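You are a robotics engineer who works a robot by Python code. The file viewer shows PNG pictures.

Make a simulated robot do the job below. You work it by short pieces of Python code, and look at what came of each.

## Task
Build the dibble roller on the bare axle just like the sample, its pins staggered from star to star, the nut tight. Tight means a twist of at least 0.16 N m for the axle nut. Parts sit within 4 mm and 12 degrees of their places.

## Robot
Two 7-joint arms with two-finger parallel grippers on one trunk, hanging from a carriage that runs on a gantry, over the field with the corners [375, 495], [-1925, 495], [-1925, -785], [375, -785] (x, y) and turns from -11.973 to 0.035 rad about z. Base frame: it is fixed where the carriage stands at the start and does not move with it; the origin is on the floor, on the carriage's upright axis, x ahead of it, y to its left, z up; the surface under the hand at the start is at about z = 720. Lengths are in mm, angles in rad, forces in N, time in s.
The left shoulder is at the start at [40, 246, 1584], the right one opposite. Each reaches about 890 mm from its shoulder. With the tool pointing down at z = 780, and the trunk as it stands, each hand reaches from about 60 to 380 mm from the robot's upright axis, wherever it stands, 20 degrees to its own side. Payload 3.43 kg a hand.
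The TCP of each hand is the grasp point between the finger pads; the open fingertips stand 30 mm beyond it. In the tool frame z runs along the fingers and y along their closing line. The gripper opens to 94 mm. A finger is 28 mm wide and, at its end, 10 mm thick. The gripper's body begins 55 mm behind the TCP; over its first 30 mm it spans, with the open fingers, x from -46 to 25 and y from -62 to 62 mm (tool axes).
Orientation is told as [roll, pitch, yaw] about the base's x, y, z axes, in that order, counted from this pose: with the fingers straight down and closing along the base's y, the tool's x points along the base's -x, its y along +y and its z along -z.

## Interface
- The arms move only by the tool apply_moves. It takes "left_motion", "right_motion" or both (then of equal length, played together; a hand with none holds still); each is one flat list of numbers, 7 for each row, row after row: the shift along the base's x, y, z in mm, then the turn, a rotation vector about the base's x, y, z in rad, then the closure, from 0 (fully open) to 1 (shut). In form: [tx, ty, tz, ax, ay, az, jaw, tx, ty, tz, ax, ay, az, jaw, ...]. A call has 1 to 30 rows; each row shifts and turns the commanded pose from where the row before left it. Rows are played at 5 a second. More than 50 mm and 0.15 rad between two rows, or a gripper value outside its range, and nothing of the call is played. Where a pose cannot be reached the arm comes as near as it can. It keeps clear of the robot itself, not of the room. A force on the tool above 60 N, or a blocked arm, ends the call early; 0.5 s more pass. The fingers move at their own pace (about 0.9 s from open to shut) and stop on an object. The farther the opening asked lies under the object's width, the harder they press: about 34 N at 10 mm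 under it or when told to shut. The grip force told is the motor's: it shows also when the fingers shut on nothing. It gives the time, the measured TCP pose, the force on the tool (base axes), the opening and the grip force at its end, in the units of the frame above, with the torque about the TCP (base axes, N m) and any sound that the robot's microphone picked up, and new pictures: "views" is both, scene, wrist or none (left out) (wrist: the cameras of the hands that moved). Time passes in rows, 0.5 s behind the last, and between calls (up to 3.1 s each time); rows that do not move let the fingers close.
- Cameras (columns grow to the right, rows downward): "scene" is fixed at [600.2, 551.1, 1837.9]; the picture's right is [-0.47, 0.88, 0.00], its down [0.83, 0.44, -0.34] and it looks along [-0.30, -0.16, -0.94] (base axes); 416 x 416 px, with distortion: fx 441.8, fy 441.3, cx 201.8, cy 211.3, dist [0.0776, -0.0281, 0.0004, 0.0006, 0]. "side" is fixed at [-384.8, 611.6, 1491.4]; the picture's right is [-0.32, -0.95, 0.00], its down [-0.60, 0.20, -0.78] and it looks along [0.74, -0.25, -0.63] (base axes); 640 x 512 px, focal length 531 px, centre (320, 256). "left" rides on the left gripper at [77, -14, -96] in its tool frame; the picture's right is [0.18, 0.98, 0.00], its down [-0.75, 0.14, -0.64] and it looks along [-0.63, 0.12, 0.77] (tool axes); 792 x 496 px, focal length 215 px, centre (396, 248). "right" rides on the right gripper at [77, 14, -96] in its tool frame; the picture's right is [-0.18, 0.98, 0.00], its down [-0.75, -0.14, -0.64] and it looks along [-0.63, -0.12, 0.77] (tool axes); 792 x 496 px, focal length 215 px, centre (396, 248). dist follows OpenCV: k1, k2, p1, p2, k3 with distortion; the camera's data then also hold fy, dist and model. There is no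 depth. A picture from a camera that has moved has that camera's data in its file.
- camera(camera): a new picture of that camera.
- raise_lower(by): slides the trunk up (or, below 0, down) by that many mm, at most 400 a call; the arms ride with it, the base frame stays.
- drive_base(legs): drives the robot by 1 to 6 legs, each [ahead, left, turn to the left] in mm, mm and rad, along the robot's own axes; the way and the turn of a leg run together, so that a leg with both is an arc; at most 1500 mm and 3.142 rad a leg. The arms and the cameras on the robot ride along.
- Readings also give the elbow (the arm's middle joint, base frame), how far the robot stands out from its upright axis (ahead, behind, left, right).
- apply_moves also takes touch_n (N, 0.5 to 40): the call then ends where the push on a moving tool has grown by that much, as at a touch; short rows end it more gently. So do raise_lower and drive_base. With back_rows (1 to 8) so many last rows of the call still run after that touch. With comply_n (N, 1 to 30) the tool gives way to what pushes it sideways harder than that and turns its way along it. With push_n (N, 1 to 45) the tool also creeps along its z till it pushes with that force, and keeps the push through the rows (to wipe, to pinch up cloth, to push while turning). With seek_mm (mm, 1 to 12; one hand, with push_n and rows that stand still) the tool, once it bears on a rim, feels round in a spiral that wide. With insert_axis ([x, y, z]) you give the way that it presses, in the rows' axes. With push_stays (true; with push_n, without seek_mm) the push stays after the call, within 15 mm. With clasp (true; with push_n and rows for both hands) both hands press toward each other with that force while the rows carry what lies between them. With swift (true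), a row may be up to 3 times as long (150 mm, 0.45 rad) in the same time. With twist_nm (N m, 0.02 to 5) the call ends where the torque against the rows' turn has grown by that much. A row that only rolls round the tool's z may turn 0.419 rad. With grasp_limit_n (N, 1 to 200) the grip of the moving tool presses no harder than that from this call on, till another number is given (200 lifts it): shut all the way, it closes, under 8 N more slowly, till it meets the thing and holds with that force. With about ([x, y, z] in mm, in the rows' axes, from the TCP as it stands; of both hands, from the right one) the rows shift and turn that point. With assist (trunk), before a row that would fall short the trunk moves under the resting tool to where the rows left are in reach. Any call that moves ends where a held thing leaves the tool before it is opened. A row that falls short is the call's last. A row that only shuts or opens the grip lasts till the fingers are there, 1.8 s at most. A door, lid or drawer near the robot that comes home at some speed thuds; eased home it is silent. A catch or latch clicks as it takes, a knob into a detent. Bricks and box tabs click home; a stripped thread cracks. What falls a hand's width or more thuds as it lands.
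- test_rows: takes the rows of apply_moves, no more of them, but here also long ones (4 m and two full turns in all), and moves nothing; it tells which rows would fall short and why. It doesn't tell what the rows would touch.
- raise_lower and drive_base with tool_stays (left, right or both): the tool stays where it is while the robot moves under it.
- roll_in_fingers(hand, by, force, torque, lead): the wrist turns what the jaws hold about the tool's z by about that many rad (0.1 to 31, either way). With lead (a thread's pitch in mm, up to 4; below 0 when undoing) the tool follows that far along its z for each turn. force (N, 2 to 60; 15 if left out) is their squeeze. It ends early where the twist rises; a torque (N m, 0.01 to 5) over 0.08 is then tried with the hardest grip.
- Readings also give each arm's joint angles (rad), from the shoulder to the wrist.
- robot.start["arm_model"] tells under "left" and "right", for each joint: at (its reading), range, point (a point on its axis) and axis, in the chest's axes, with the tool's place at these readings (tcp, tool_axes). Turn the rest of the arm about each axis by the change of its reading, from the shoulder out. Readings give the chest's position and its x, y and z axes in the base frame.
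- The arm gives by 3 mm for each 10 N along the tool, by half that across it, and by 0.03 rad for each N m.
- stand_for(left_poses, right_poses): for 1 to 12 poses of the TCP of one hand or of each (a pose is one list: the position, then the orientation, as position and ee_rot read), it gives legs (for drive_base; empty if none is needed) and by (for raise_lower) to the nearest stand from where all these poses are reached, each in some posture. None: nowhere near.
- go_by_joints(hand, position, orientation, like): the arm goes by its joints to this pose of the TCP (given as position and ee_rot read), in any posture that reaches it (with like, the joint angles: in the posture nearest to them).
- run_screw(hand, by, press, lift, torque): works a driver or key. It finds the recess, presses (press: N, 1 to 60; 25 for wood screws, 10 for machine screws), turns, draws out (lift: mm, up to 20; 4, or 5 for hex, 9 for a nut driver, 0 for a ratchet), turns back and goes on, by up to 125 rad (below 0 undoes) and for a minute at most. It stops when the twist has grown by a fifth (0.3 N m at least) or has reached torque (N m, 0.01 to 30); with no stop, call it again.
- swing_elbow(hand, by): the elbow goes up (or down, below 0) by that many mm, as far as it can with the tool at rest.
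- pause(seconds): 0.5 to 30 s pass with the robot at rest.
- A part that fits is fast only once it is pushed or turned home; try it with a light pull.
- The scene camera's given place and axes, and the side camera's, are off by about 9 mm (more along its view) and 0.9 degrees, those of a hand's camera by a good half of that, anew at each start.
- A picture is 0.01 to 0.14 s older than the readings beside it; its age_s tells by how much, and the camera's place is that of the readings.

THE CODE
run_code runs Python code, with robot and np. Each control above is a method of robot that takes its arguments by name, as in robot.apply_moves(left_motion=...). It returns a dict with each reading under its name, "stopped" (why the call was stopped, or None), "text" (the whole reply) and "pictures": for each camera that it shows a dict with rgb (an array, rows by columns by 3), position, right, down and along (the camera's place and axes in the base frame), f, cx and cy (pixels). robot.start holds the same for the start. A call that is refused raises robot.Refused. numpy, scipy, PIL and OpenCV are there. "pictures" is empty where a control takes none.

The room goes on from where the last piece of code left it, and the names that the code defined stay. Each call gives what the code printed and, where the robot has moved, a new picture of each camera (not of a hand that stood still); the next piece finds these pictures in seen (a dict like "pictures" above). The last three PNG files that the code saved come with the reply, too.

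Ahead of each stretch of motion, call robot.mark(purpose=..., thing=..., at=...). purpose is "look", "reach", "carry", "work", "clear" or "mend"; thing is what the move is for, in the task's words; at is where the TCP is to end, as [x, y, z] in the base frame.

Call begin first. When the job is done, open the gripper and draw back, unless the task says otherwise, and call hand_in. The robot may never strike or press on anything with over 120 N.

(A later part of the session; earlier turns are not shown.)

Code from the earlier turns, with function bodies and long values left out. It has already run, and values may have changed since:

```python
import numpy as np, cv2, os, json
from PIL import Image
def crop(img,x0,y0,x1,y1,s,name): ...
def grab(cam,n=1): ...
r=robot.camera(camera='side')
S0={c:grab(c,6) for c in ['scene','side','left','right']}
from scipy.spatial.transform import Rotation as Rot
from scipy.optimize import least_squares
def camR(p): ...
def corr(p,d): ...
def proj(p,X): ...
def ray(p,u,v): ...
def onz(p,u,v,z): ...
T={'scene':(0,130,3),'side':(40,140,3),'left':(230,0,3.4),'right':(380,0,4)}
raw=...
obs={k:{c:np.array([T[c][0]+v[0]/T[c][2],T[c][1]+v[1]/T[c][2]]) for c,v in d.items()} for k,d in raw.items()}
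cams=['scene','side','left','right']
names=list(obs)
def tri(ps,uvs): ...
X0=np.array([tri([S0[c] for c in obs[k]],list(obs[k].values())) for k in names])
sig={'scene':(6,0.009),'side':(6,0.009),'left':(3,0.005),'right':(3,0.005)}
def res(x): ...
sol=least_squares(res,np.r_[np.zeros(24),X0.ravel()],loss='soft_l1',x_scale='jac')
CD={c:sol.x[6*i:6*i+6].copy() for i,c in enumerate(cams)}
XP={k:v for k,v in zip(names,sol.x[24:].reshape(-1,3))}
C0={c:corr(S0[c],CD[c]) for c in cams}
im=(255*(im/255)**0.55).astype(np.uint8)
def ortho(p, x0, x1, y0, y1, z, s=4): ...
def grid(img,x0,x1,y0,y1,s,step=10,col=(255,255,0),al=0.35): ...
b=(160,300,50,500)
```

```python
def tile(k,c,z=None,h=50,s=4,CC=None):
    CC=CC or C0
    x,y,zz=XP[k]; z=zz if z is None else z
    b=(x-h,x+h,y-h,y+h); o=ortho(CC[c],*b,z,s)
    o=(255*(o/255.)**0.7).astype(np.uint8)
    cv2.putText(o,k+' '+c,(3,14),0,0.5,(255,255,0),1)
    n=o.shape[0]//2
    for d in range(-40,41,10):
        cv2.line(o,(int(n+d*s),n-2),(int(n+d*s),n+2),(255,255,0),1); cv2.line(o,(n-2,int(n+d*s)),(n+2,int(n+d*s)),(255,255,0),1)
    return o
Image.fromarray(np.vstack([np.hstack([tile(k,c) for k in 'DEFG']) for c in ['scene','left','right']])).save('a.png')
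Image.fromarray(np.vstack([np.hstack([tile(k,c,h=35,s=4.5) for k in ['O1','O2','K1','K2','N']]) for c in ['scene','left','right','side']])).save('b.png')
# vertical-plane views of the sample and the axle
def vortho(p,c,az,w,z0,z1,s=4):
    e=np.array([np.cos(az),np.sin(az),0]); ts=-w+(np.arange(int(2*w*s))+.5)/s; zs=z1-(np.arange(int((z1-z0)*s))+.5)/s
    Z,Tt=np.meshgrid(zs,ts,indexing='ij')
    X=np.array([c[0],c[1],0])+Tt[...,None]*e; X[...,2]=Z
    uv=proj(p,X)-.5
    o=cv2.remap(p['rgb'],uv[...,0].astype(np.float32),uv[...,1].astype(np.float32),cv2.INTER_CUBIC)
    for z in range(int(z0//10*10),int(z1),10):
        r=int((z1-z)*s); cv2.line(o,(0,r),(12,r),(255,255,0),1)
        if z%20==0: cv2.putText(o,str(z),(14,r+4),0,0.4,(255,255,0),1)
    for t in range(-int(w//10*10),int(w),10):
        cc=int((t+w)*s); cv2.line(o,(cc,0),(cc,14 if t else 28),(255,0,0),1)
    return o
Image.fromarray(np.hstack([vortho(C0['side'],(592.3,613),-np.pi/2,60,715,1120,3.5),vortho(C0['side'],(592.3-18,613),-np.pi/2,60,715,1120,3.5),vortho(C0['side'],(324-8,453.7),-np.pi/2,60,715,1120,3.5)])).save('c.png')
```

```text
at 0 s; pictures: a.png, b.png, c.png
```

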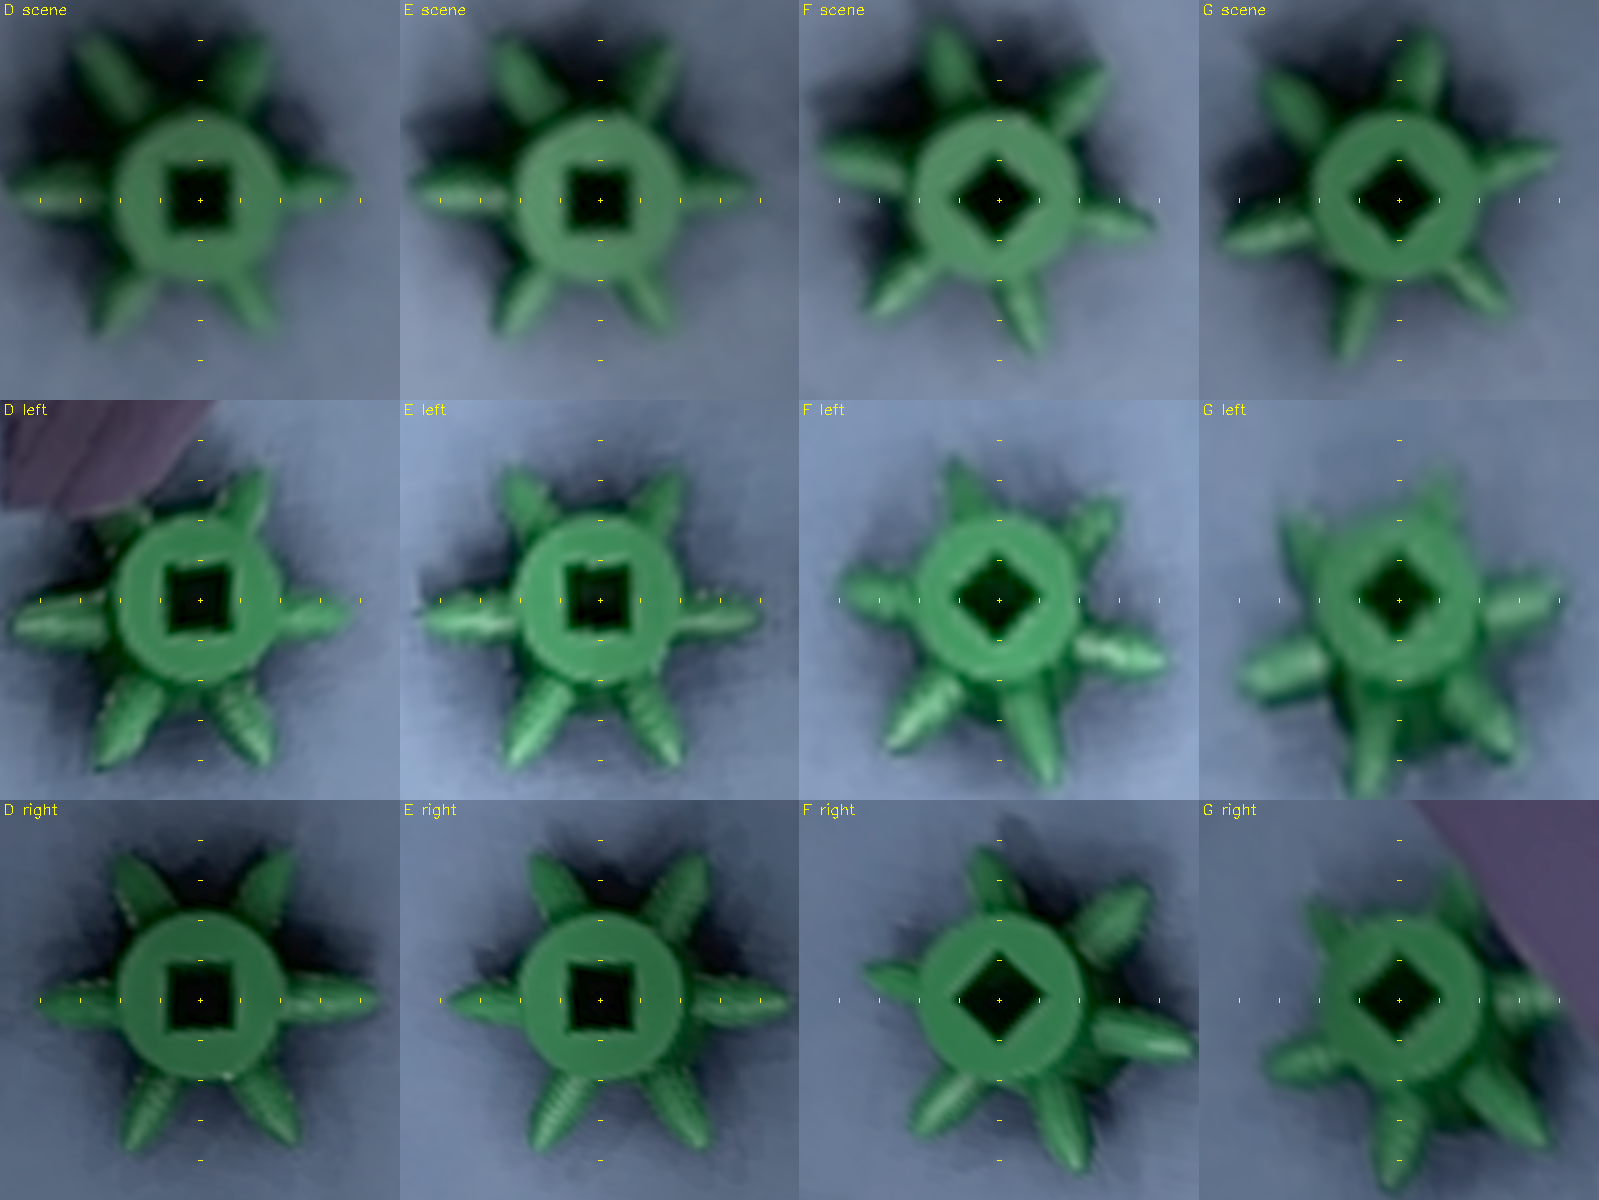

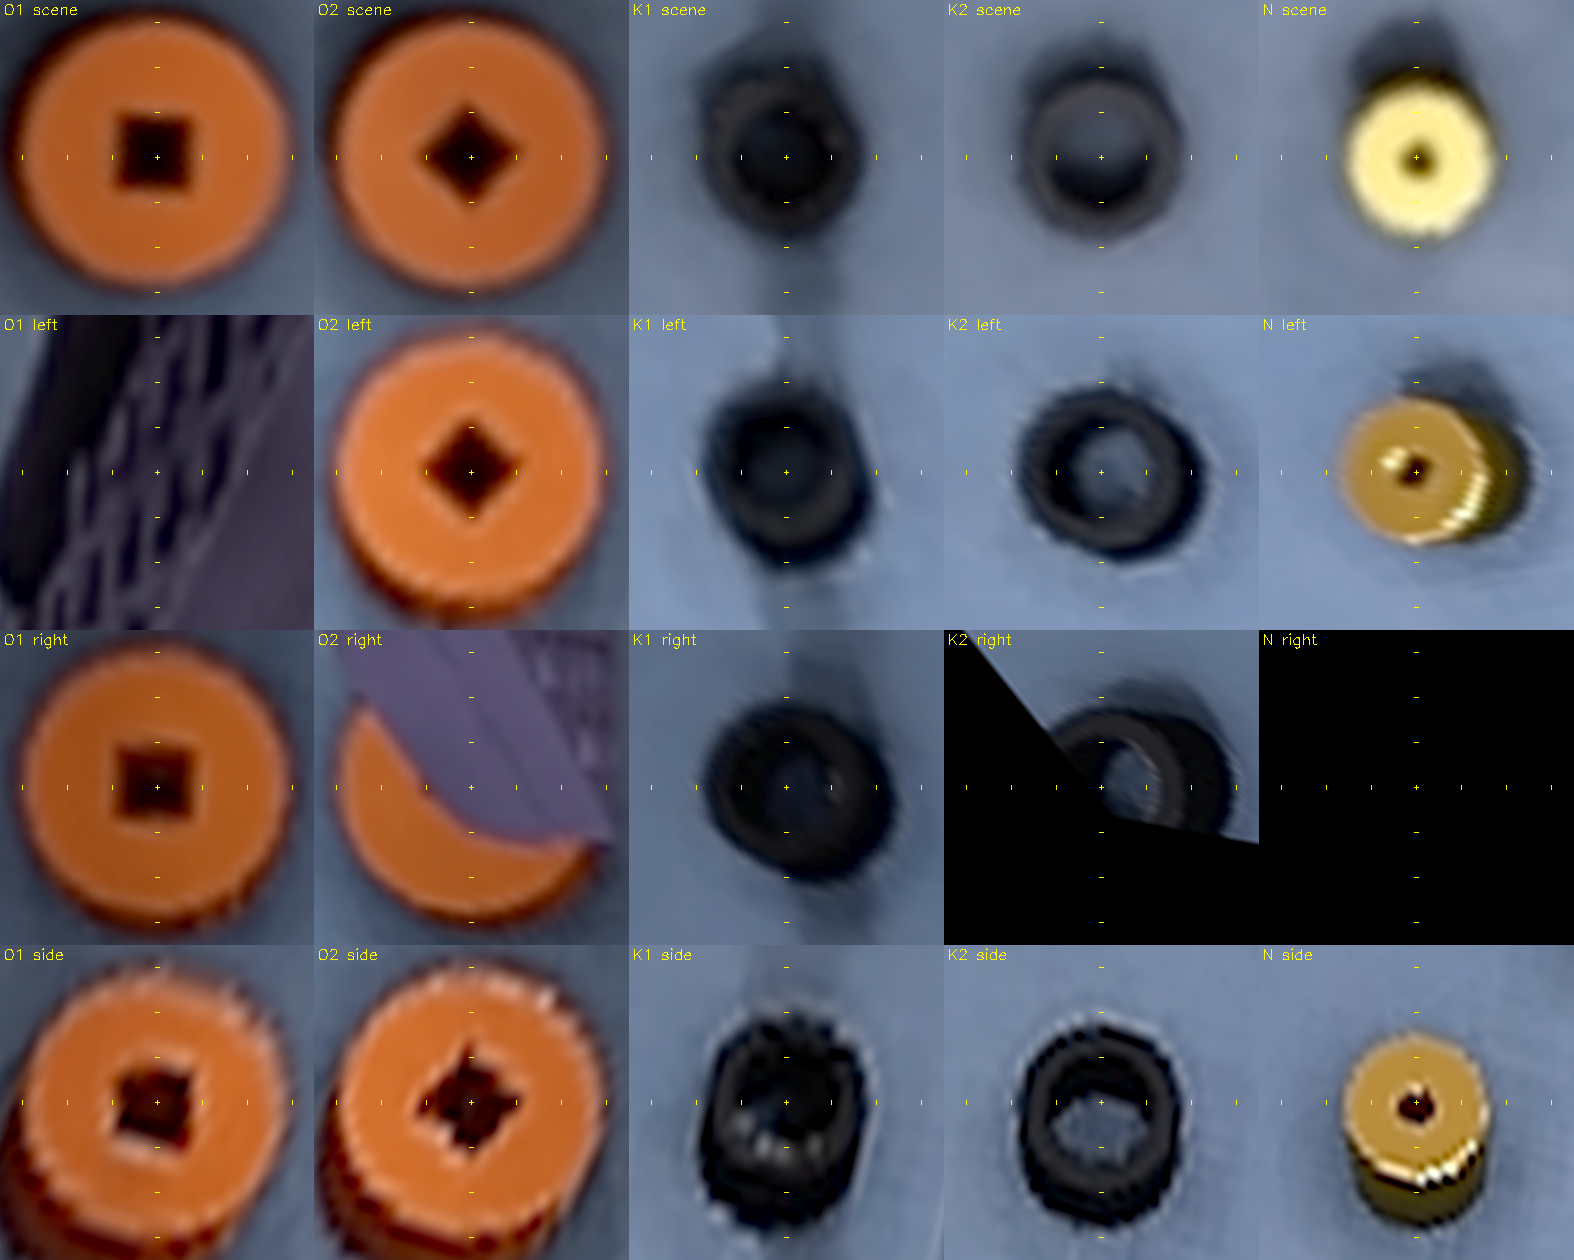

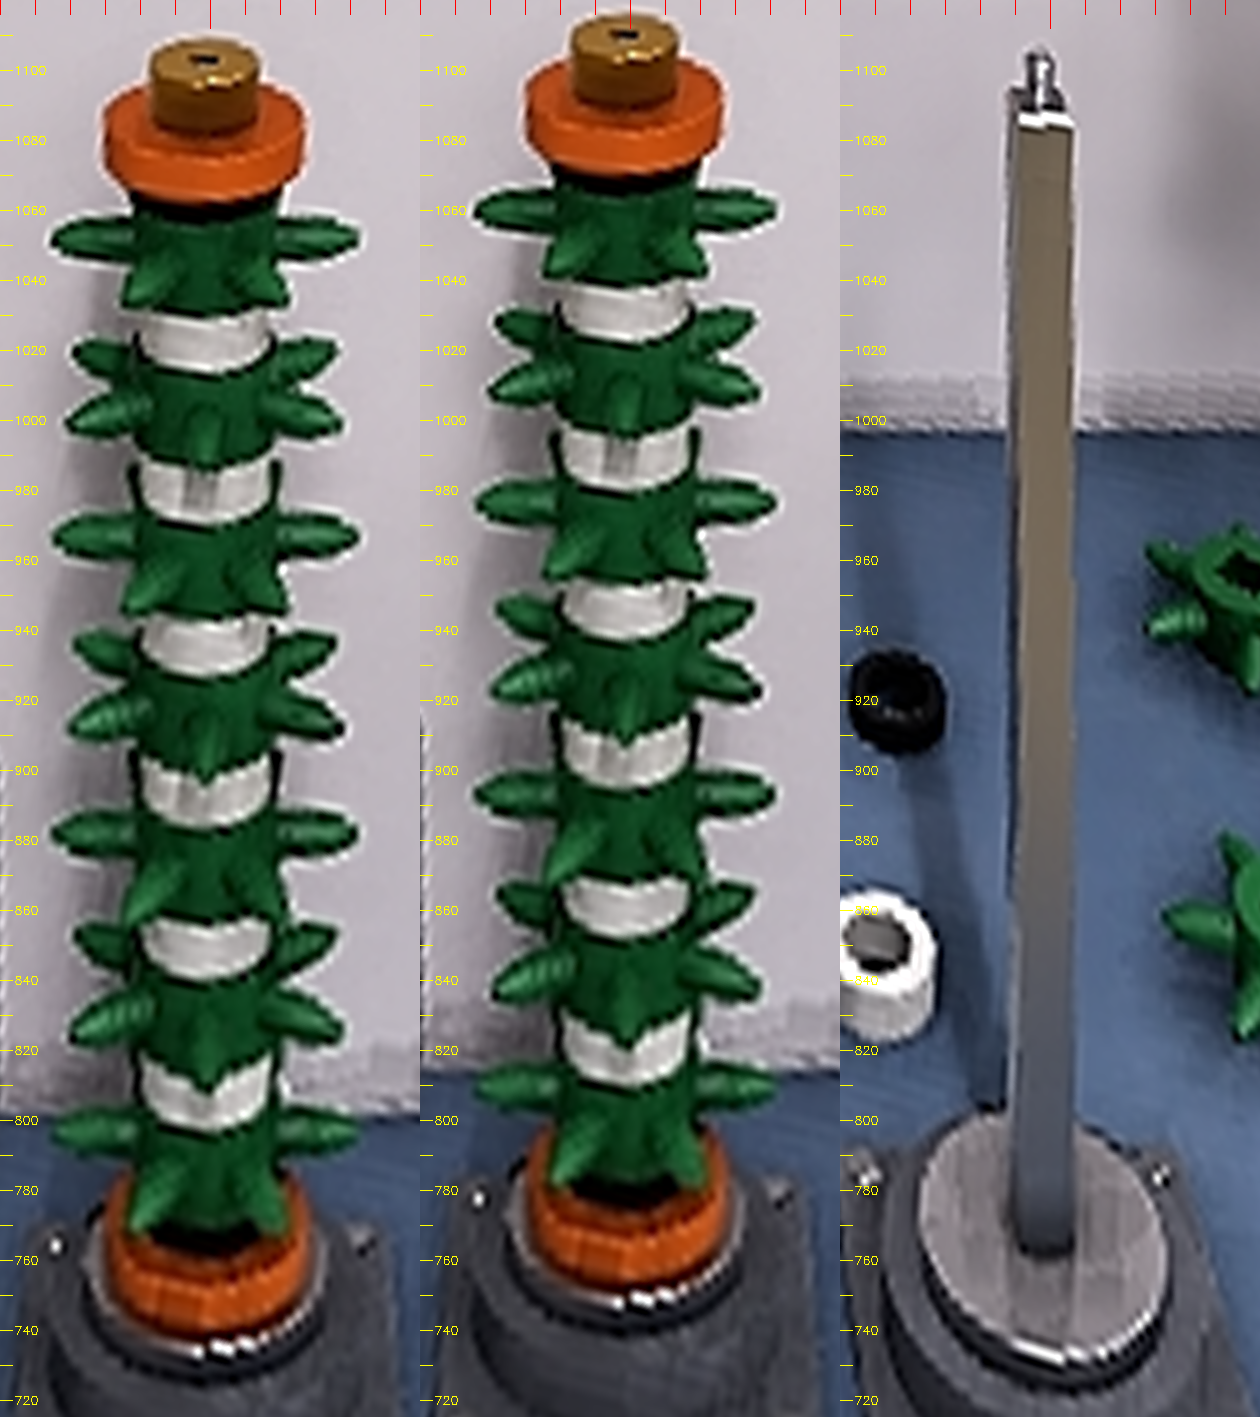

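```python
print('white table corner',tri([C0['scene'],C0['side']],[(103,120),(531,299)]))
for uv in [(365,272),(416,138)]: print('floor line',onz(C0['scene'],*uv,0))
for uv in [(548,86),(595,0)]: print('floor line L',onz(C0['left'],*uv,0))
print('white table far', onz(C0['side'],402,150,800), 'box bottom',onz(C0['side'],461,172,800),onz(C0['right'],374,283,800))
print('box top corner',tri([C0['right'],C0['left']],[(357,243),(212,257)]))
print('sign feet',onz(C0['side'],88,267,724),onz(C0['side'],134,257,724))
AM=robot.start['arm_model']
def fk(hand,q,chest=np.zeros(3),heading=0,allp=False):
    m=AM[hand]; R=np.eye(3); t=np.zeros(3); pts=[];axs=[]
    for i in range(7):
        a=np.array(m['axis'][i]);a/=np.linalg.norm(a);p=np.array(m['point'][i])
        pts.append(R@p+t);axs.append(R@a)
        Ri=Rot.from_rotvec(a*(q[i]-m['at'][i])).as_matrix()
        t=R@(p-Ri@p)+t; R=R@Ri
    H=Rot.from_euler('z',heading).as_matrix()
    P_=H@(R@np.array(m['tcp'])+t)+chest; Rt=H@R@np.array(m['tool_axes']).T
    if allp: return P_,Rt,np.array(pts)@H.T+chest,np.array(axs)@H.T
    return P_,Rt
R0=np.diag([-1.,1,-1])
def Rtool(psi,th): # degrees: fingers point along azimuth psi, tilted th from straight down
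    return Rot.from_euler('z',psi,degrees=True).as_matrix()@Rot.from_euler('y',-th,degrees=True).as_matrix()@R0
def rpy2R(e): return Rot.from_euler('xyz',e).as_matrix()@R0
def R2rpy(R): return Rot.from_matrix(R@R0.T).as_euler('xyz')
def ik(hand,P_,Rt,chest,q0=None,heading=0,it=80):
    rg=np.array(AM[hand]['range']); mid=rg.mean(1); half=(rg[:,1]-rg[:,0])/2
    q=np.array(AM[hand]['at']) if q0 is None else np.array(q0,float)
    for i in range(it):
        p,R,pts,axs=fk(hand,q,chest,heading,True)
        e=np.r_[(P_-p)/300,Rot.from_matrix(Rt@R.T).as_rotvec()]
        J=np.vstack([np.cross(axs,p-pts).T/300,axs.T])
        Ji=J.T@np.linalg.inv(J@J.T+1e-3*np.eye(6))
        g=-((q-mid)/half)**3*0.15*(i<it-15)
        dq=Ji@e+(np.eye(7)-np.linalg.pinv(J)@J)@g
        dq*=min(1,0.3/max(1e-9,abs(dq).max()))
        q=np.clip(q+dq,rg[:,0]+.02,rg[:,1]-.02)
    p,R,pts,axs=fk(hand,q,chest,heading,True)
    err=np.linalg.norm(P_-p)+300*np.linalg.norm(Rot.from_matrix(Rt@R.T).as_rotvec())
    return q,err,np.min(np.minimum(q-rg[:,0],rg[:,1]-q)),pts[3]
print(Rtool(0,45), fk('left',AM['left']['at']))
def tcp_for(c,zc,psi,th=45):
    # c: part axis xy, zc: height of the finger's lowest corner
    t=np.radians(th); h=30*np.sin(t)-14*np.cos(t); v=30*np.cos(t)+14*np.sin(t)
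    return np.array([c[0]-h*np.cos(np.radians(psi)),c[1]-h*np.sin(np.radians(psi)),zc+v])
AX=np.array([324,454.])
for chest in ([-100,400,1380],[-150,400,1330],[-50,400,1400]):
    chest=np.array(chest,float); print('chest',chest)
    for hand,k,psi,z in [('right','ax',0,1110),('right','ax',30,1110),('right','ax',60,1110),('right','ax',0,762),('right','ax',30,762),('right','ax',60,762),('right','A',-30,737),('right','A',30,737),('right','C',0,737),('right','O1',0,726),('right','G',15,737),('right','F',-15,737),
                      ('left','ax',-30,1110),('left','ax',-30,775),('left','ax',0,1110),('left','ax',0,775),('left','W1',0,726),('left','W1',-30,726),('left','W6',10,726),('left','K1',-40,726),('left','W3',-50,726),('left','W5',0,726)]:
        c=AX if k=='ax' else XP[k]
        q,err,mg,el=ik(hand,tcp_for(c,z,psi),Rtool(psi,45),chest)
        print(hand,k,psi,z,'err %.1f margin %.2f'%(err,mg),q.round(2),el.round())
```

```text
white table corner [147.934  26.827 833.631]
floor line [-118.897  964.496    0.   ]
floor line [-837.375  942.859   -0.   ]
floor line L [114.667 952.872   0.   ]
floor line L [-145.777  964.013    0.   ]
white table far [791.888 -23.791 800.   ] box bottom [ 635.683 -117.739  800.   ] [743.467 -83.165 800.   ]
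box top corner [573.27  -70.523 841.333]
sign feet [634.168 814.508 724.   ] [638.948 714.833 724.   ]
[[-0.707  0.     0.707]
 [ 0.     1.     0.   ]
 [-0.707  0.    -0.707]] (array([ 254. ,  298.7, -478. ]), array([[-1.,  0.,  0.],
       [ 0.,  1.,  0.],
       [ 0.,  0., -1.]]))
chest [-100.  400. 1380.]
right ax 0 1110 err 0.0 margin 0.08 [ 0.73  0.19 -1.26  2.12  0.   -1.92  1.27] [ 172.  120. 1133.]
right ax 30 1110 err 0.0 margin 0.27 [ 0.29  0.15 -0.89  2.25  0.15 -1.59  0.31] [  56.  126. 1062.]
right ax 60 1110 err 0.0 margin 0.11 [ 0.08 -0.29 -0.58  2.18  0.85 -1.77 -1.29] [ -10.  269. 1064.]
right ax 0 762 err 0.0 margin 0.43 [ 0.25  0.03 -1.38  1.2   0.87 -0.86  0.62] [  28.  175. 1052.]
right ax 30 762 err 0.0 margin 0.65 [ 0.17  0.25 -1.15  1.43  0.27 -0.63  0.47] [  11.   99. 1052.]
right ax 60 762 err 0.0 margin 0.70 [ 0.23  0.3  -0.93  1.38 -0.38 -0.41  0.33] [  33.   77. 1062.]
right A -30 737 err 0.0 margin 0.48 [-0.16  0.57 -0.99  1.61  0.98 -0.79  0.79] [ -91.   -7. 1082.]
right A 30 737 err 0.0 margin 0.76 [-0.39  0.8  -0.48  1.64 -0.1  -0.11  0.52] [-128.  -80. 1142.]
right C 0 737 err 0.0 margin 0.56 [-0.14  0.28 -1.13  1.53  0.9  -0.59  0.39] [ -92.   87. 1048.]
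right O1 0 726 err 3.3 margin 0.08 [ 0.76  0.1  -0.49  0.11 -0.08 -0.04  0.5 ] [ 192.  133. 1153.]
right G 15 737 err 2.3 margin 0.10 [ 0.76 -0.13 -0.67  0.14 -0.04 -0.1   0.48] [ 187.  217. 1155.]
right F -15 737 err 0.0 margin 0.46 [ 0.39  0.06 -1.2   0.96  0.62 -0.85  0.94] [  79.  162. 1070.]
left ax -30 1110 err 0.0 margin 0.09 [ 0.06  0.16 -0.66  2.42  0.64 -1.6  -0.43] [ -15.  682. 1045.]
left ax -30 775 err 0.0 margin 0.80 [-0.06  0.39 -0.77  1.64  0.05 -0.57  0.35] [ -57.  756. 1058.]
left ax 0 1110 err 0.0 margin 0.15 [ 0.47  0.43 -0.98  2.37 -0.12 -1.84  1.15] [ 101.  764. 1104.]
left ax 0 775 err 0.0 margin 0.63 [ 0.    0.23 -1.02  1.53  0.77 -0.73  0.36] [ -44.  697. 1044.]
left W1 0 726 err 0.0 margin 0.62 [-0.26  0.23 -1.    1.52  0.85 -0.48  0.31] [-130.  698. 1051.]
left W1 -30 726 err 0.0 margin 0.84 [-0.28  0.44 -0.84  1.65  0.25 -0.39  0.24] [-128.  770. 1071.]
left W6 10 726 err 0.0 margin 0.59 [-0.42  0.19  0.26  1.52 -0.19 -0.34  0.27] [-167.  717. 1065.]
left K1 -40 726 err 0.2 margin 0.14 [ 0.75 -0.22  1.14  0.18 -0.03 -0.45 -1.63] [ 180.  601. 1143.]
left W3 -50 726 err 0.0 margin 0.56 [ 0.24  0.16 -0.32  0.99 -0.61 -0.34 -0.05] [  49.  689. 1060.]
left W5 0 726 err 0.0 margin 0.64 [ 0.12  0.24 -0.33  1.13  0.02 -0.43  0.4 ] [   9.  718. 1055.]
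chest [-150.  400. 1330.]
right ax 0 1110 err 0.0 margin 0.08 [ 0.78  0.12 -1.12  2.04  0.12 -1.93  1.01] [ 137.  142. 1097.]
right ax 30 1110 err 0.0 margin 0.32 [ 0.4   0.   -0.8   2.15  0.38 -1.69 -0.01] [  43.  175. 1027.]
right ax 60 1110 err 0.0 margin 0.07 [ 0.31 -0.33 -0.5   2.06  0.83 -1.88 -1.24] [  11.  277. 1037.]
right ax 0 762 err 0.0 margin 0.48 [ 0.4   0.08 -1.41  1.3   0.78 -1.03  0.7 ] [  26.  158. 1018.]
right ax 30 762 err 0.0 margin 0.66 [ 0.27  0.26 -1.09  1.5   0.13 -0.74  0.55] [  -6.   94. 1011.]
right ax 60 762 err 0.0 margin 0.69 [ 0.33  0.29 -0.87  1.41 -0.52 -0.47  0.43] [  18.   79. 1024.]
right A -30 737 err 0.0 margin 0.47 [-0.02  0.64 -1.05  1.72  0.99 -0.97  0.77] [-100.  -28. 1043.]
right A 30 737 err 0.0 margin 0.75 [-0.4   0.66 -0.16  1.73 -0.41 -0.26  0.45] [-188.  -49. 1068.]
right C 0 737 err 0.0 margin 0.55 [-0.03  0.32 -1.14  1.65  0.91 -0.76  0.34] [-107.   75.  999.]
right O1 0 726 err 11.5 margin 0.32 [ 0.72  0.05  0.17  0.36 -0.06 -0.3  -0.15] [ 136.  133. 1096.]
right G 15 737 err 8.1 margin 0.12 [ 0.83 -0.16 -0.21  0.16 -0.04 -0.21  0.04] [ 157.  213. 1128.]
right F -15 737 err 0.0 margin 0.48 [ 0.48  0.08 -1.15  1.03  0.53 -0.94  0.93] [  58.  155. 1034.]
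left ax -30 1110 err 0.0 margin 0.20 [ 0.27  0.06 -0.58  2.32  0.67 -1.76 -0.5 ] [   7.  650. 1011.]
left ax -30 775 err 0.0 margin 0.79 [ 0.04  0.39 -0.72  1.69 -0.1  -0.69  0.44] [ -73.  757. 1010.]
left ax 0 1110 err 0.0 margin 0.12 [ 0.56  0.32 -0.87  2.28  0.09 -1.89  0.83] [  82.  730. 1062.]
left ax 0 775 err 0.0 margin 0.66 [ 0.13  0.26 -1.04  1.6   0.74 -0.89  0.38] [ -51.  707. 1001.]
left W1 0 726 err 0.0 margin 0.61 [-0.18  0.26 -0.99  1.66  0.86 -0.64  0.23] [-153.  707.  998.]
left W1 -30 726 err 0.0 margin 0.74 [-0.2   0.48 -0.81  1.77  0.16 -0.55  0.3 ] [-152.  782. 1021.]
left W6 10 726 err 0.0 margin 0.65 [-0.36  0.25  0.22  1.62 -0.21 -0.5   0.36] [-195.  737. 1013.]
left K1 -40 726 err 6.5 margin 0.02 [ 0.88 -0.16  0.99  0.05 -0.01 -0.43 -1.45] [ 162.  619. 1127.]
left W3 -50 726 err 0.0 margin 0.54 [ 0.35  0.14 -0.27  0.99 -0.69 -0.43 -0.  ] [  33.  685. 1024.]
left W5 0 726 err 0.0 margin 0.66 [ 0.23  0.26 -0.33  1.16 -0.04 -0.55  0.43] [  -7.  723. 1015.]
chest [ -50.  400. 1400.]
right ax 0 1110 err 0.0 margin 0.02 [ 0.7   0.2  -1.36  2.19 -0.1  -1.99  1.46] [ 213.  117. 1146.]
right ax 30 1110 err 0.0 margin 0.18 [ 0.33  0.3  -1.04  2.34 -0.04 -1.58  0.68] [ 113.   80. 1092.]
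right ax 60 1110 err 0.0 margin 0.19 [-0.08 -0.22 -0.69  2.3   0.85 -1.69 -1.25] [ -11.  246. 1072.]
right ax 0 762 err 0.0 margin 0.41 [ 0.12  0.01 -1.36  1.19  0.97 -0.75  0.53] [  37.  182. 1064.]
right ax 30 762 err 0.0 margin 0.65 [ 0.09  0.25 -1.2   1.44  0.39 -0.58  0.41] [  30.   97. 1067.]
right ax 60 762 err 0.0 margin 0.74 [ 0.14  0.33 -0.99  1.43 -0.27 -0.4   0.28] [  52.   67. 1077.]
right A -30 737 err 0.0 margin 0.44 [-0.28  0.54 -0.96  1.58  1.02 -0.68  0.79] [ -76.    1. 1103.]
right A 30 737 err 0.0 margin 0.82 [-0.33  0.93 -0.81  1.62  0.18 -0.05  0.63] [ -61. -104. 1184.]
right C 0 737 err 0.0 margin 0.53 [-0.24  0.26 -1.13  1.49  0.93 -0.48  0.38] [ -77.   93. 1072.]
right O1 0 726 err 0.0 margin 0.60 [ 0.46  0.26 -0.58  0.63 -0.03 -0.22  0.63] [ 161.   84. 1115.]
right G 15 737 err 0.0 margin 0.47 [ 0.52  0.07 -0.88  0.64  0.02 -0.29  0.66] [ 177.  155. 1116.]
right F -15 737 err 0.0 margin 0.48 [ 0.3   0.08 -1.24  1.01  0.74 -0.82  0.89] [  99.  157. 1078.]
left ax -30 1110 err 27.9 margin 0.02 [-0.04  0.35 -0.77  2.49  0.5  -1.5  -0.15] [  -0.  742. 1074.]
left ax -30 775 err 0.0 margin 0.82 [-0.15  0.42 -0.83  1.66  0.16 -0.51  0.3 ] [ -38.  762. 1081.]
left ax 0 1110 err 0.0 margin 0.06 [ 0.45  0.48 -1.08  2.45 -0.28 -1.89  1.4 ] [ 139.  779. 1124.]
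left ax 0 775 err 0.0 margin 0.62 [-0.12  0.22 -1.02  1.53  0.83 -0.62  0.31] [ -33.  693. 1064.]
left W1 0 726 err 0.0 margin 0.60 [-0.35  0.22 -1.    1.47  0.87 -0.36  0.32] [-109.  693. 1078.]
left W1 -30 726 err 0.0 margin 0.79 [-0.36  0.44 -0.88  1.61  0.33 -0.29  0.2 ] [-103.  768. 1096.]
left W6 10 726 err 0.0 margin 0.53 [-0.5   0.13  0.31  1.51 -0.22 -0.25  0.21] [-144.  701. 1092.]
left K1 -40 726 err 0.0 margin 0.39 [ 0.45 -0.01 -0.3   0.58 -0.39 -0.23 -0.13] [ 163.  634. 1107.]
left W3 -50 726 err 0.0 margin 0.61 [ 0.12  0.21 -0.39  1.1  -0.54 -0.3  -0.02] [  58.  704. 1072.]
left W5 0 726 err 0.0 margin 0.67 [-0.    0.27 -0.34  1.21  0.07 -0.39  0.4 ] [  19.  725. 1070.]
at 0 s; pictures: none, as the robot has not moved
```

```python
def box(x0,x1,y0,y1,z0,z1):
    V=np.array([[x,y,z] for x in (x0,x1) for y in (y0,y1) for z in (z0,z1)],float)
    E=[(i,j) for i in range(8) for j in range(i+1,8) if bin(i^j).count('1')==1]
    return [np.array([V[i],V[j]]) for i,j in E]
def over(p,lines,x0,y0,x1,y1,s,gamma=0.6):
    im=cv2.resize(np.ascontiguousarray(p['rgb'][y0:y1,x0:x1]),None,fx=s,fy=s,interpolation=cv2.INTER_CUBIC)
    im=(255*(im/255.)**gamma).astype(np.uint8)
    for L,col in lines:
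        uv=(proj(p,L)-[x0,y0])*s-0.5
        if np.abs(uv).max()>1e5: continue
        cv2.polylines(im,[np.round(uv*16).astype(np.int32)],False,col,1,cv2.LINE_AA,4)
    return im
def camframe(hand):
    sg=1 if hand=='left' else -1
    r=np.array([0.184*sg,0.983,0]);a=np.array([-0.631,0.119*sg,0.767]);d=np.cross(a,r)
    return np.array([77,-14*sg,-96.]),np.array([r,d,a]).T
def handlines(hand,P_,R,op=94):
    L=[]
    for sg in (1,-1):
        L+=[(l,(255,255,0)) for l in box(-14,14,sg*op/2,sg*(op/2+10),-55,30)]
    L+=[(l,(0,255,255)) for l in box(-25,25,-50,50,-110,-55)]
    L+=[(l,(255,0,0)) for l in box(-46,-25,-15,15,-100,-70)]
    cp,cR=camframe(hand)
    L+=[(l@cR.T+cp,(0,255,0)) for l in box(-15,15,-15,15,-26,-2)]
    return [(l@R.T+P_,c) for l,c in L]
st=robot.start
LL=handlines('left',np.array(st['left_position']),rpy2R(st['left_ee_rot']))+handlines('right',np.array(st['right_position']),rpy2R(st['right_ee_rot']))
Image.fromarray(over(C0['scene'],LL,0,50,220,180,7)).save('a.png')
Image.fromarray(over(C0['side'],LL,330,50,490,200,8)).save('b.png')
Image.fromarray(over(C0['left'],[l for l in LL[:24]+LL[60:84]],0,100,700,496,2.3)).save('c.png')
```

```text
at 0 s; pictures: a.png, b.png, c.png
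```

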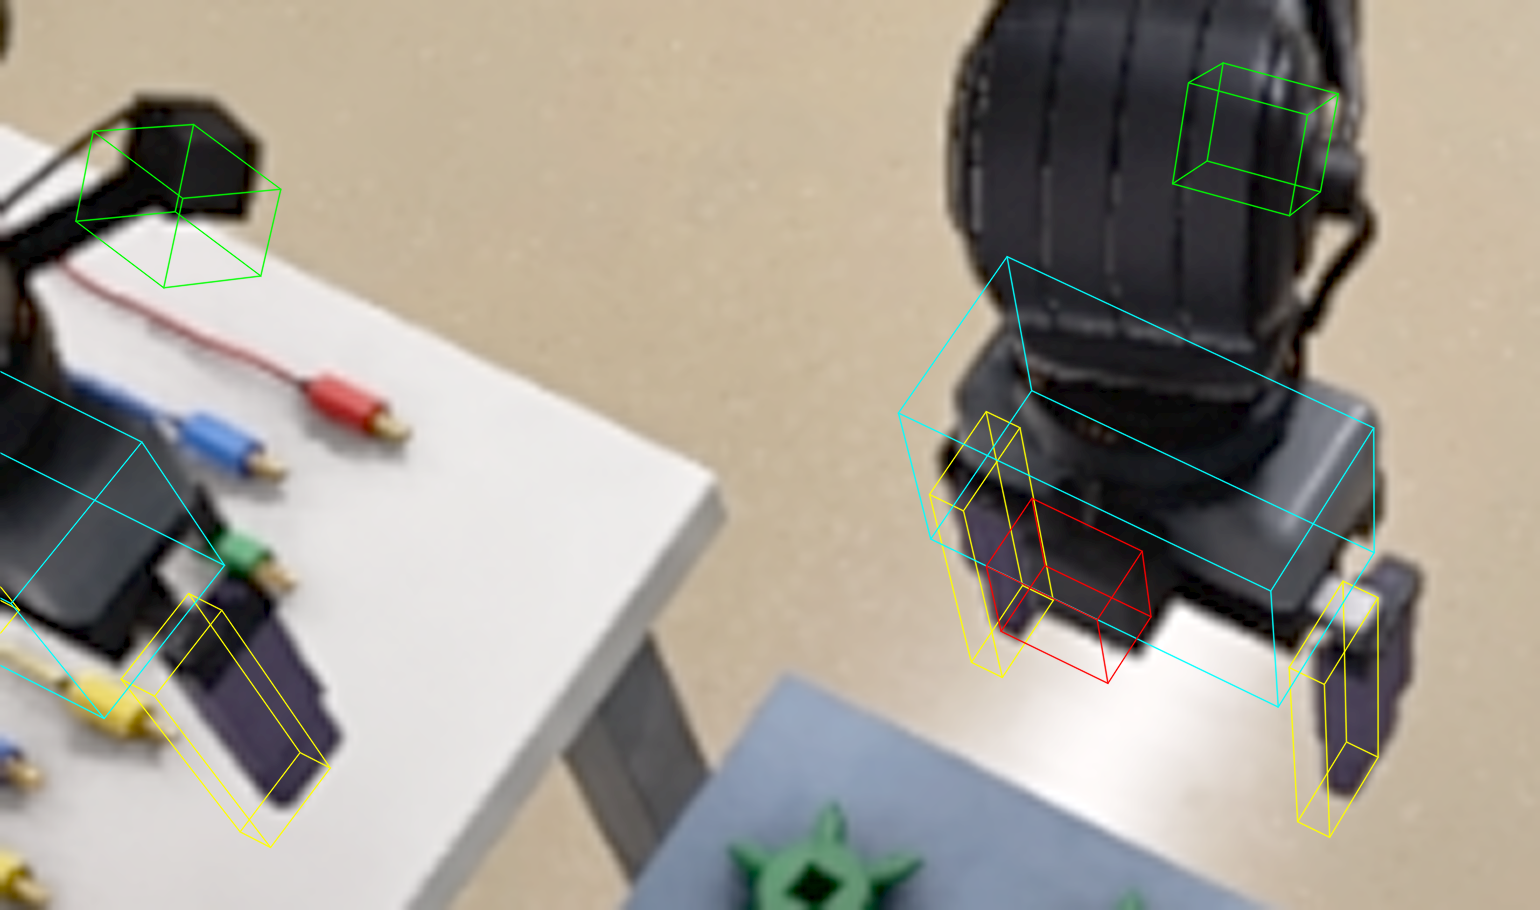

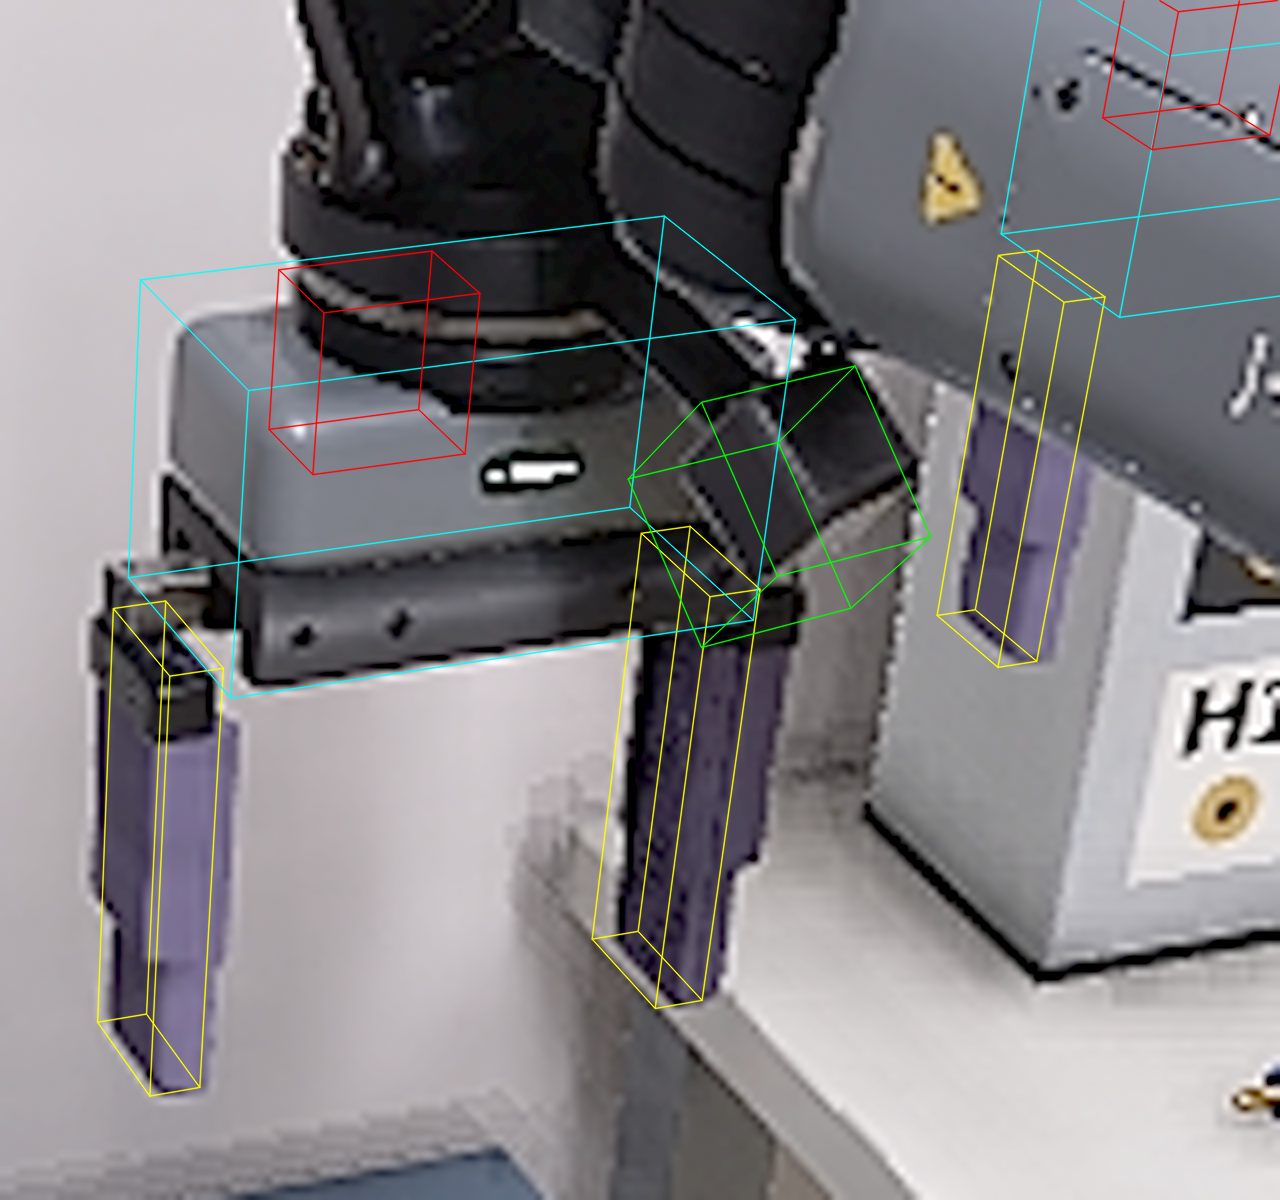

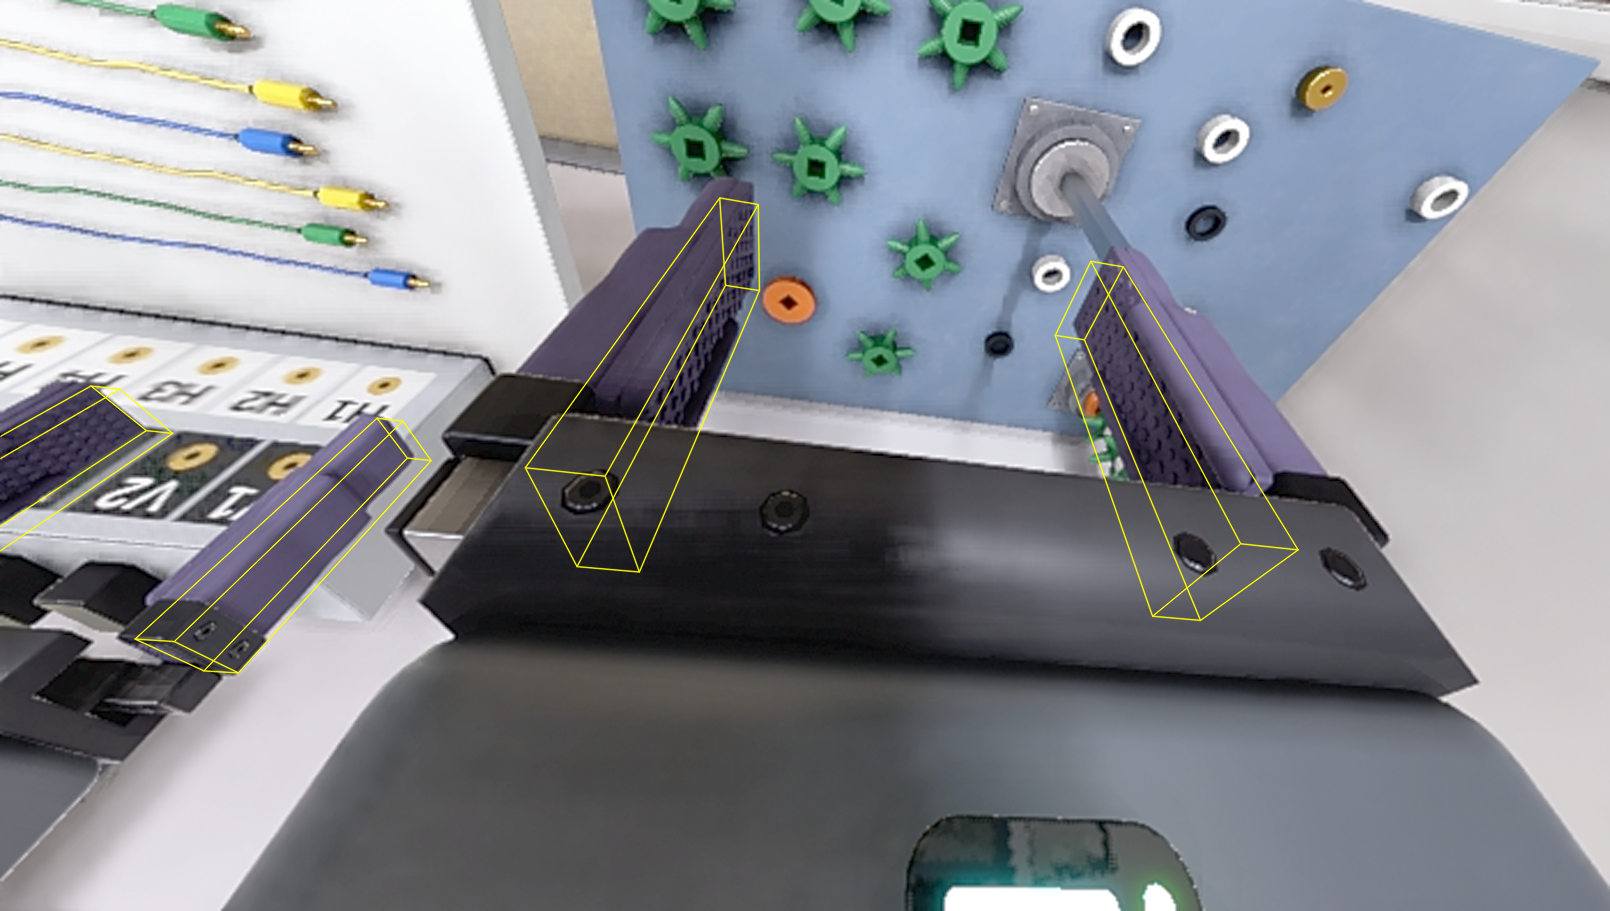

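```python
import time
poses=[('right','ax',0,1112),('right','ax',30,1112),('right','ax',60,1112),('right','ax',25,762),('right','A',-33,737),('right','B',22,737),('right','C',0,737),('right','O1',-10,726),('right','O2',-20,726),('right','G',-16,737),('right','F',76,737),('right','D',-28,737),
       ('left','ax',-35,1112),('left','ax',-35,775),('left','W1',-20,726),('left','W6',0,726),('left','K1',-40,726),('left','W3',-55,726),('left','W5',-10,726)]
t0=time.time(); out=[]
warm={}
for cx in (-140,-100,-60,-20):
  for cy in (340,400,450):
    for cz in (1340,1390,1440):
        ch=np.array([cx,cy,cz],float); mgs=[]
        for i,(hand,k,psi,z) in enumerate(poses):
            c=AX if k=='ax' else XP[k]
            q,err,mg,el=ik(hand,tcp_for(c,z,psi),Rtool(psi,45),ch,q0=[0.1,0.2,-0.9,1.5,0.2,-0.8,0.3],it=35)
            mgs.append(mg if err<2 else -err/100)
        mgs=np.array(mgs); out.append((np.sort(mgs)[0],ch,mgs))
print(time.time()-t0)
out.sort(key=lambda a:-a[0])
for o in out[:14]: print(o[1],o[2].round(2))
```

```text
17.480419158935547
[ -60.  450. 1390.] [0.02 0.08 0.17 0.71 0.58 0.79 0.61 0.55 0.6  0.32 0.65 0.84 0.06 0.8  0.74 0.8  0.4  0.7  0.8 ]
[-100.  450. 1340.] [-0.17  0.14 -0.1   0.73  0.56  0.63  0.6   0.63  0.61  0.35  0.56  0.88  0.12  0.79  0.78  0.8   0.42  0.7   0.81]
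[ -20.  450. 1440.] [-0.18  0.07  0.13  0.68  0.59  0.81  0.62  0.32  0.55  0.15  0.7   0.82  0.05  0.77  0.67  0.8   0.14  0.66  0.77]
[-100.  450. 1390.] [ 0.1   0.18  0.25  0.68  0.65  0.82  0.68 -0.18  0.52 -0.17  0.48  0.84  0.16  0.76  0.72  0.87 -0.17  0.62  0.74]
[-100.  340. 1340.] [-0.21  0.3  -0.18  0.47  0.32  0.67  0.44  0.53  0.43 -0.16  0.61  0.55 -0.13  0.7   0.69  0.73  0.62  0.8   0.94]
[ -60.  400. 1390.] [-0.14  0.19 -0.12  0.6   0.47  0.79  0.55  0.6   0.51  0.15  0.69  0.72 -0.21  0.83  0.85  0.77  0.51  0.78  0.86]
[-100.  400. 1340.] [-0.24  0.24 -0.05  0.62  0.43  0.64  0.52  0.62  0.53  0.24  0.59  0.72  0.05  0.74  0.74  0.77  0.52  0.79  0.87]
[-140.  400. 1340.] [ 0.05  0.34 -0.24  0.58  0.48  0.68  0.59 -0.11  0.46 -0.27  0.48  0.78  0.17  0.84  0.79  0.85 -0.04  0.72  0.81]
[ -60.  450. 1440.] [ 0.13  0.15  0.24  0.65  0.65  0.86  0.68 -0.25  0.47 -0.26  0.42  0.8   0.14  0.74  0.66  0.87 -0.28  0.59  0.71]
[ -20.  400. 1440.] [-0.14  0.18  0.21  0.56  0.51  0.84  0.57  0.39  0.46 -0.13  0.68  0.72 -0.31  0.88  0.79  0.78  0.4   0.75  0.83]
[ -60.  400. 1440.] [ 0.09  0.26  0.28  0.53  0.56  0.89  0.6  -0.24  0.36 -0.38  0.4   0.72  0.02  0.83  0.78  0.85 -0.18  0.67  0.77]
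[ -20.  450. 1390.] [-0.42 -0.16  0.05  0.74  0.51  0.77  0.56  0.74  0.65  0.42  0.69  0.77 -0.34  0.83  0.73  0.74  0.51  0.76  0.86]
[-100.  400. 1390.] [ 0.07  0.28 -0.42  0.57  0.53  0.82  0.61 -0.12  0.43 -0.29  0.47  0.76  0.1   0.85  0.84  0.84 -0.08  0.71  0.8 ]
[-140.  450. 1340.] [ 0.06  0.24 -0.44  0.69  0.64  0.68  0.68 -0.14  0.54 -0.14  0.48  0.85  0.21  0.76  0.76  0.87 -0.14  0.63  0.75]
at 0 s; pictures: none, as the robot has not moved
```

```python
seeds=[[0.1,0.2,-0.9,1.5,0.2,-0.8,0.3],[0.7,0.15,-1.2,2.1,0,-1.8,1.2],[0.1,-0.1,-0.6,2.1,0.8,-1.7,-1.0]]
def best_ik(hand,P_,R,ch,it=30):
    b=None
    for s in seeds:
        q,err,mg,el=ik(hand,P_,R,ch,q0=s,it=it); sc=mg if err<2 else -err/100
        if b is None or sc>b[0]: b=(sc,q,el)
        if sc>0.3: break
    return b
poses=[('right','ax',0,1122),('right','ax',30,1122),('right','ax',60,1122),('right','ax',25,762),('right','A',-33,737),('right','C',0,737),('right','O2',-20,726),('right','F',76,737),
       ('left','ax',-35,1112),('left','W3',-55,726),('left','W5',-10,726)]
out=[];t0=time.time()
for cx in (-200,-160,-120,-80):
  for cy in (400,440,480):
    for cz in (1370,1410,1450):
        ch=np.array([cx,cy,cz],float)
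        mgs=np.array([best_ik(h,tcp_for(AX if k=='ax' else XP[k],z,psi),Rtool(psi,45),ch)[0] for h,k,psi,z in poses])
        out.append((np.delete(mgs,6).min(),ch,mgs))
print(time.time()-t0)
out.sort(key=lambda a:-a[0])
for o in out[:14]: print(o[1],o[2].round(2))
def fullpose(c,z,psi,th=45): return [float(v) for v in np.r_[tcp_for(c,z,psi,th),R2rpy(Rtool(psi,th))]]
r=robot.stand_for(left_poses=[fullpose(AX if k=='ax' else XP[k],z,psi) for h,k,psi,z in poses if h=='left'],right_poses=[fullpose(AX if k=='ax' else XP[k],z,psi) for h,k,psi,z in poses if h=='right'])
print(r['text'])
```

```text
16.012800216674805
[-120.  480. 1410.] [0.21 0.21 0.19 0.69 0.78 0.8  0.29 0.21 0.31 0.45 0.62]
[ -80.  440. 1450.] [ 0.19  0.23  0.23  0.59  0.68  0.67 -0.06  0.14  0.19  0.48  0.66]
[-120.  440. 1410.] [0.18 0.27 0.14 0.61 0.69 0.71 0.15 0.24 0.24 0.54 0.68]
[ -80.  440. 1410.] [0.1  0.17 0.14 0.65 0.62 0.66 0.49 0.46 0.13 0.64 0.74]
[ -80.  480. 1410.] [0.14 0.1  0.19 0.73 0.71 0.72 0.55 0.44 0.2  0.56 0.69]
[-120.  480. 1370.] [0.12 0.17 0.1  0.74 0.74 0.74 0.56 0.41 0.26 0.56 0.69]
[-160.  480. 1370.] [0.19 0.29 0.1  0.69 0.81 0.83 0.32 0.18 0.33 0.45 0.62]
[-120.  440. 1370.] [0.09 0.23 0.11 0.66 0.62 0.67 0.5  0.42 0.2  0.64 0.75]
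[ -80.  400. 1410.] [0.08 0.25 0.11 0.56 0.53 0.61 0.42 0.46 0.08 0.7  0.79]
[-120.  400. 1370.] [0.08 0.31 0.09 0.57 0.52 0.61 0.43 0.42 0.15 0.7  0.8 ]
[-160.  440. 1370.] [0.17 0.32 0.05 0.61 0.7  0.74 0.21 0.22 0.32 0.53 0.68]
[ -80.  480. 1370.] [0.04 0.05 0.1  0.78 0.66 0.66 0.63 0.57 0.16 0.64 0.75]
[-120.  400. 1410.] [ 0.16  0.33 -0.02  0.52  0.59  0.62 -0.05  0.17  0.19  0.58  0.73]
[-160.  400. 1370.] [ 0.15  0.35 -0.03  0.53  0.58  0.65 -0.05  0.14  0.27  0.58  0.73]
legs: [[-150.0, 450.0, 0.0]]
by: -400.0
at 0 s; pictures: scene, side
```

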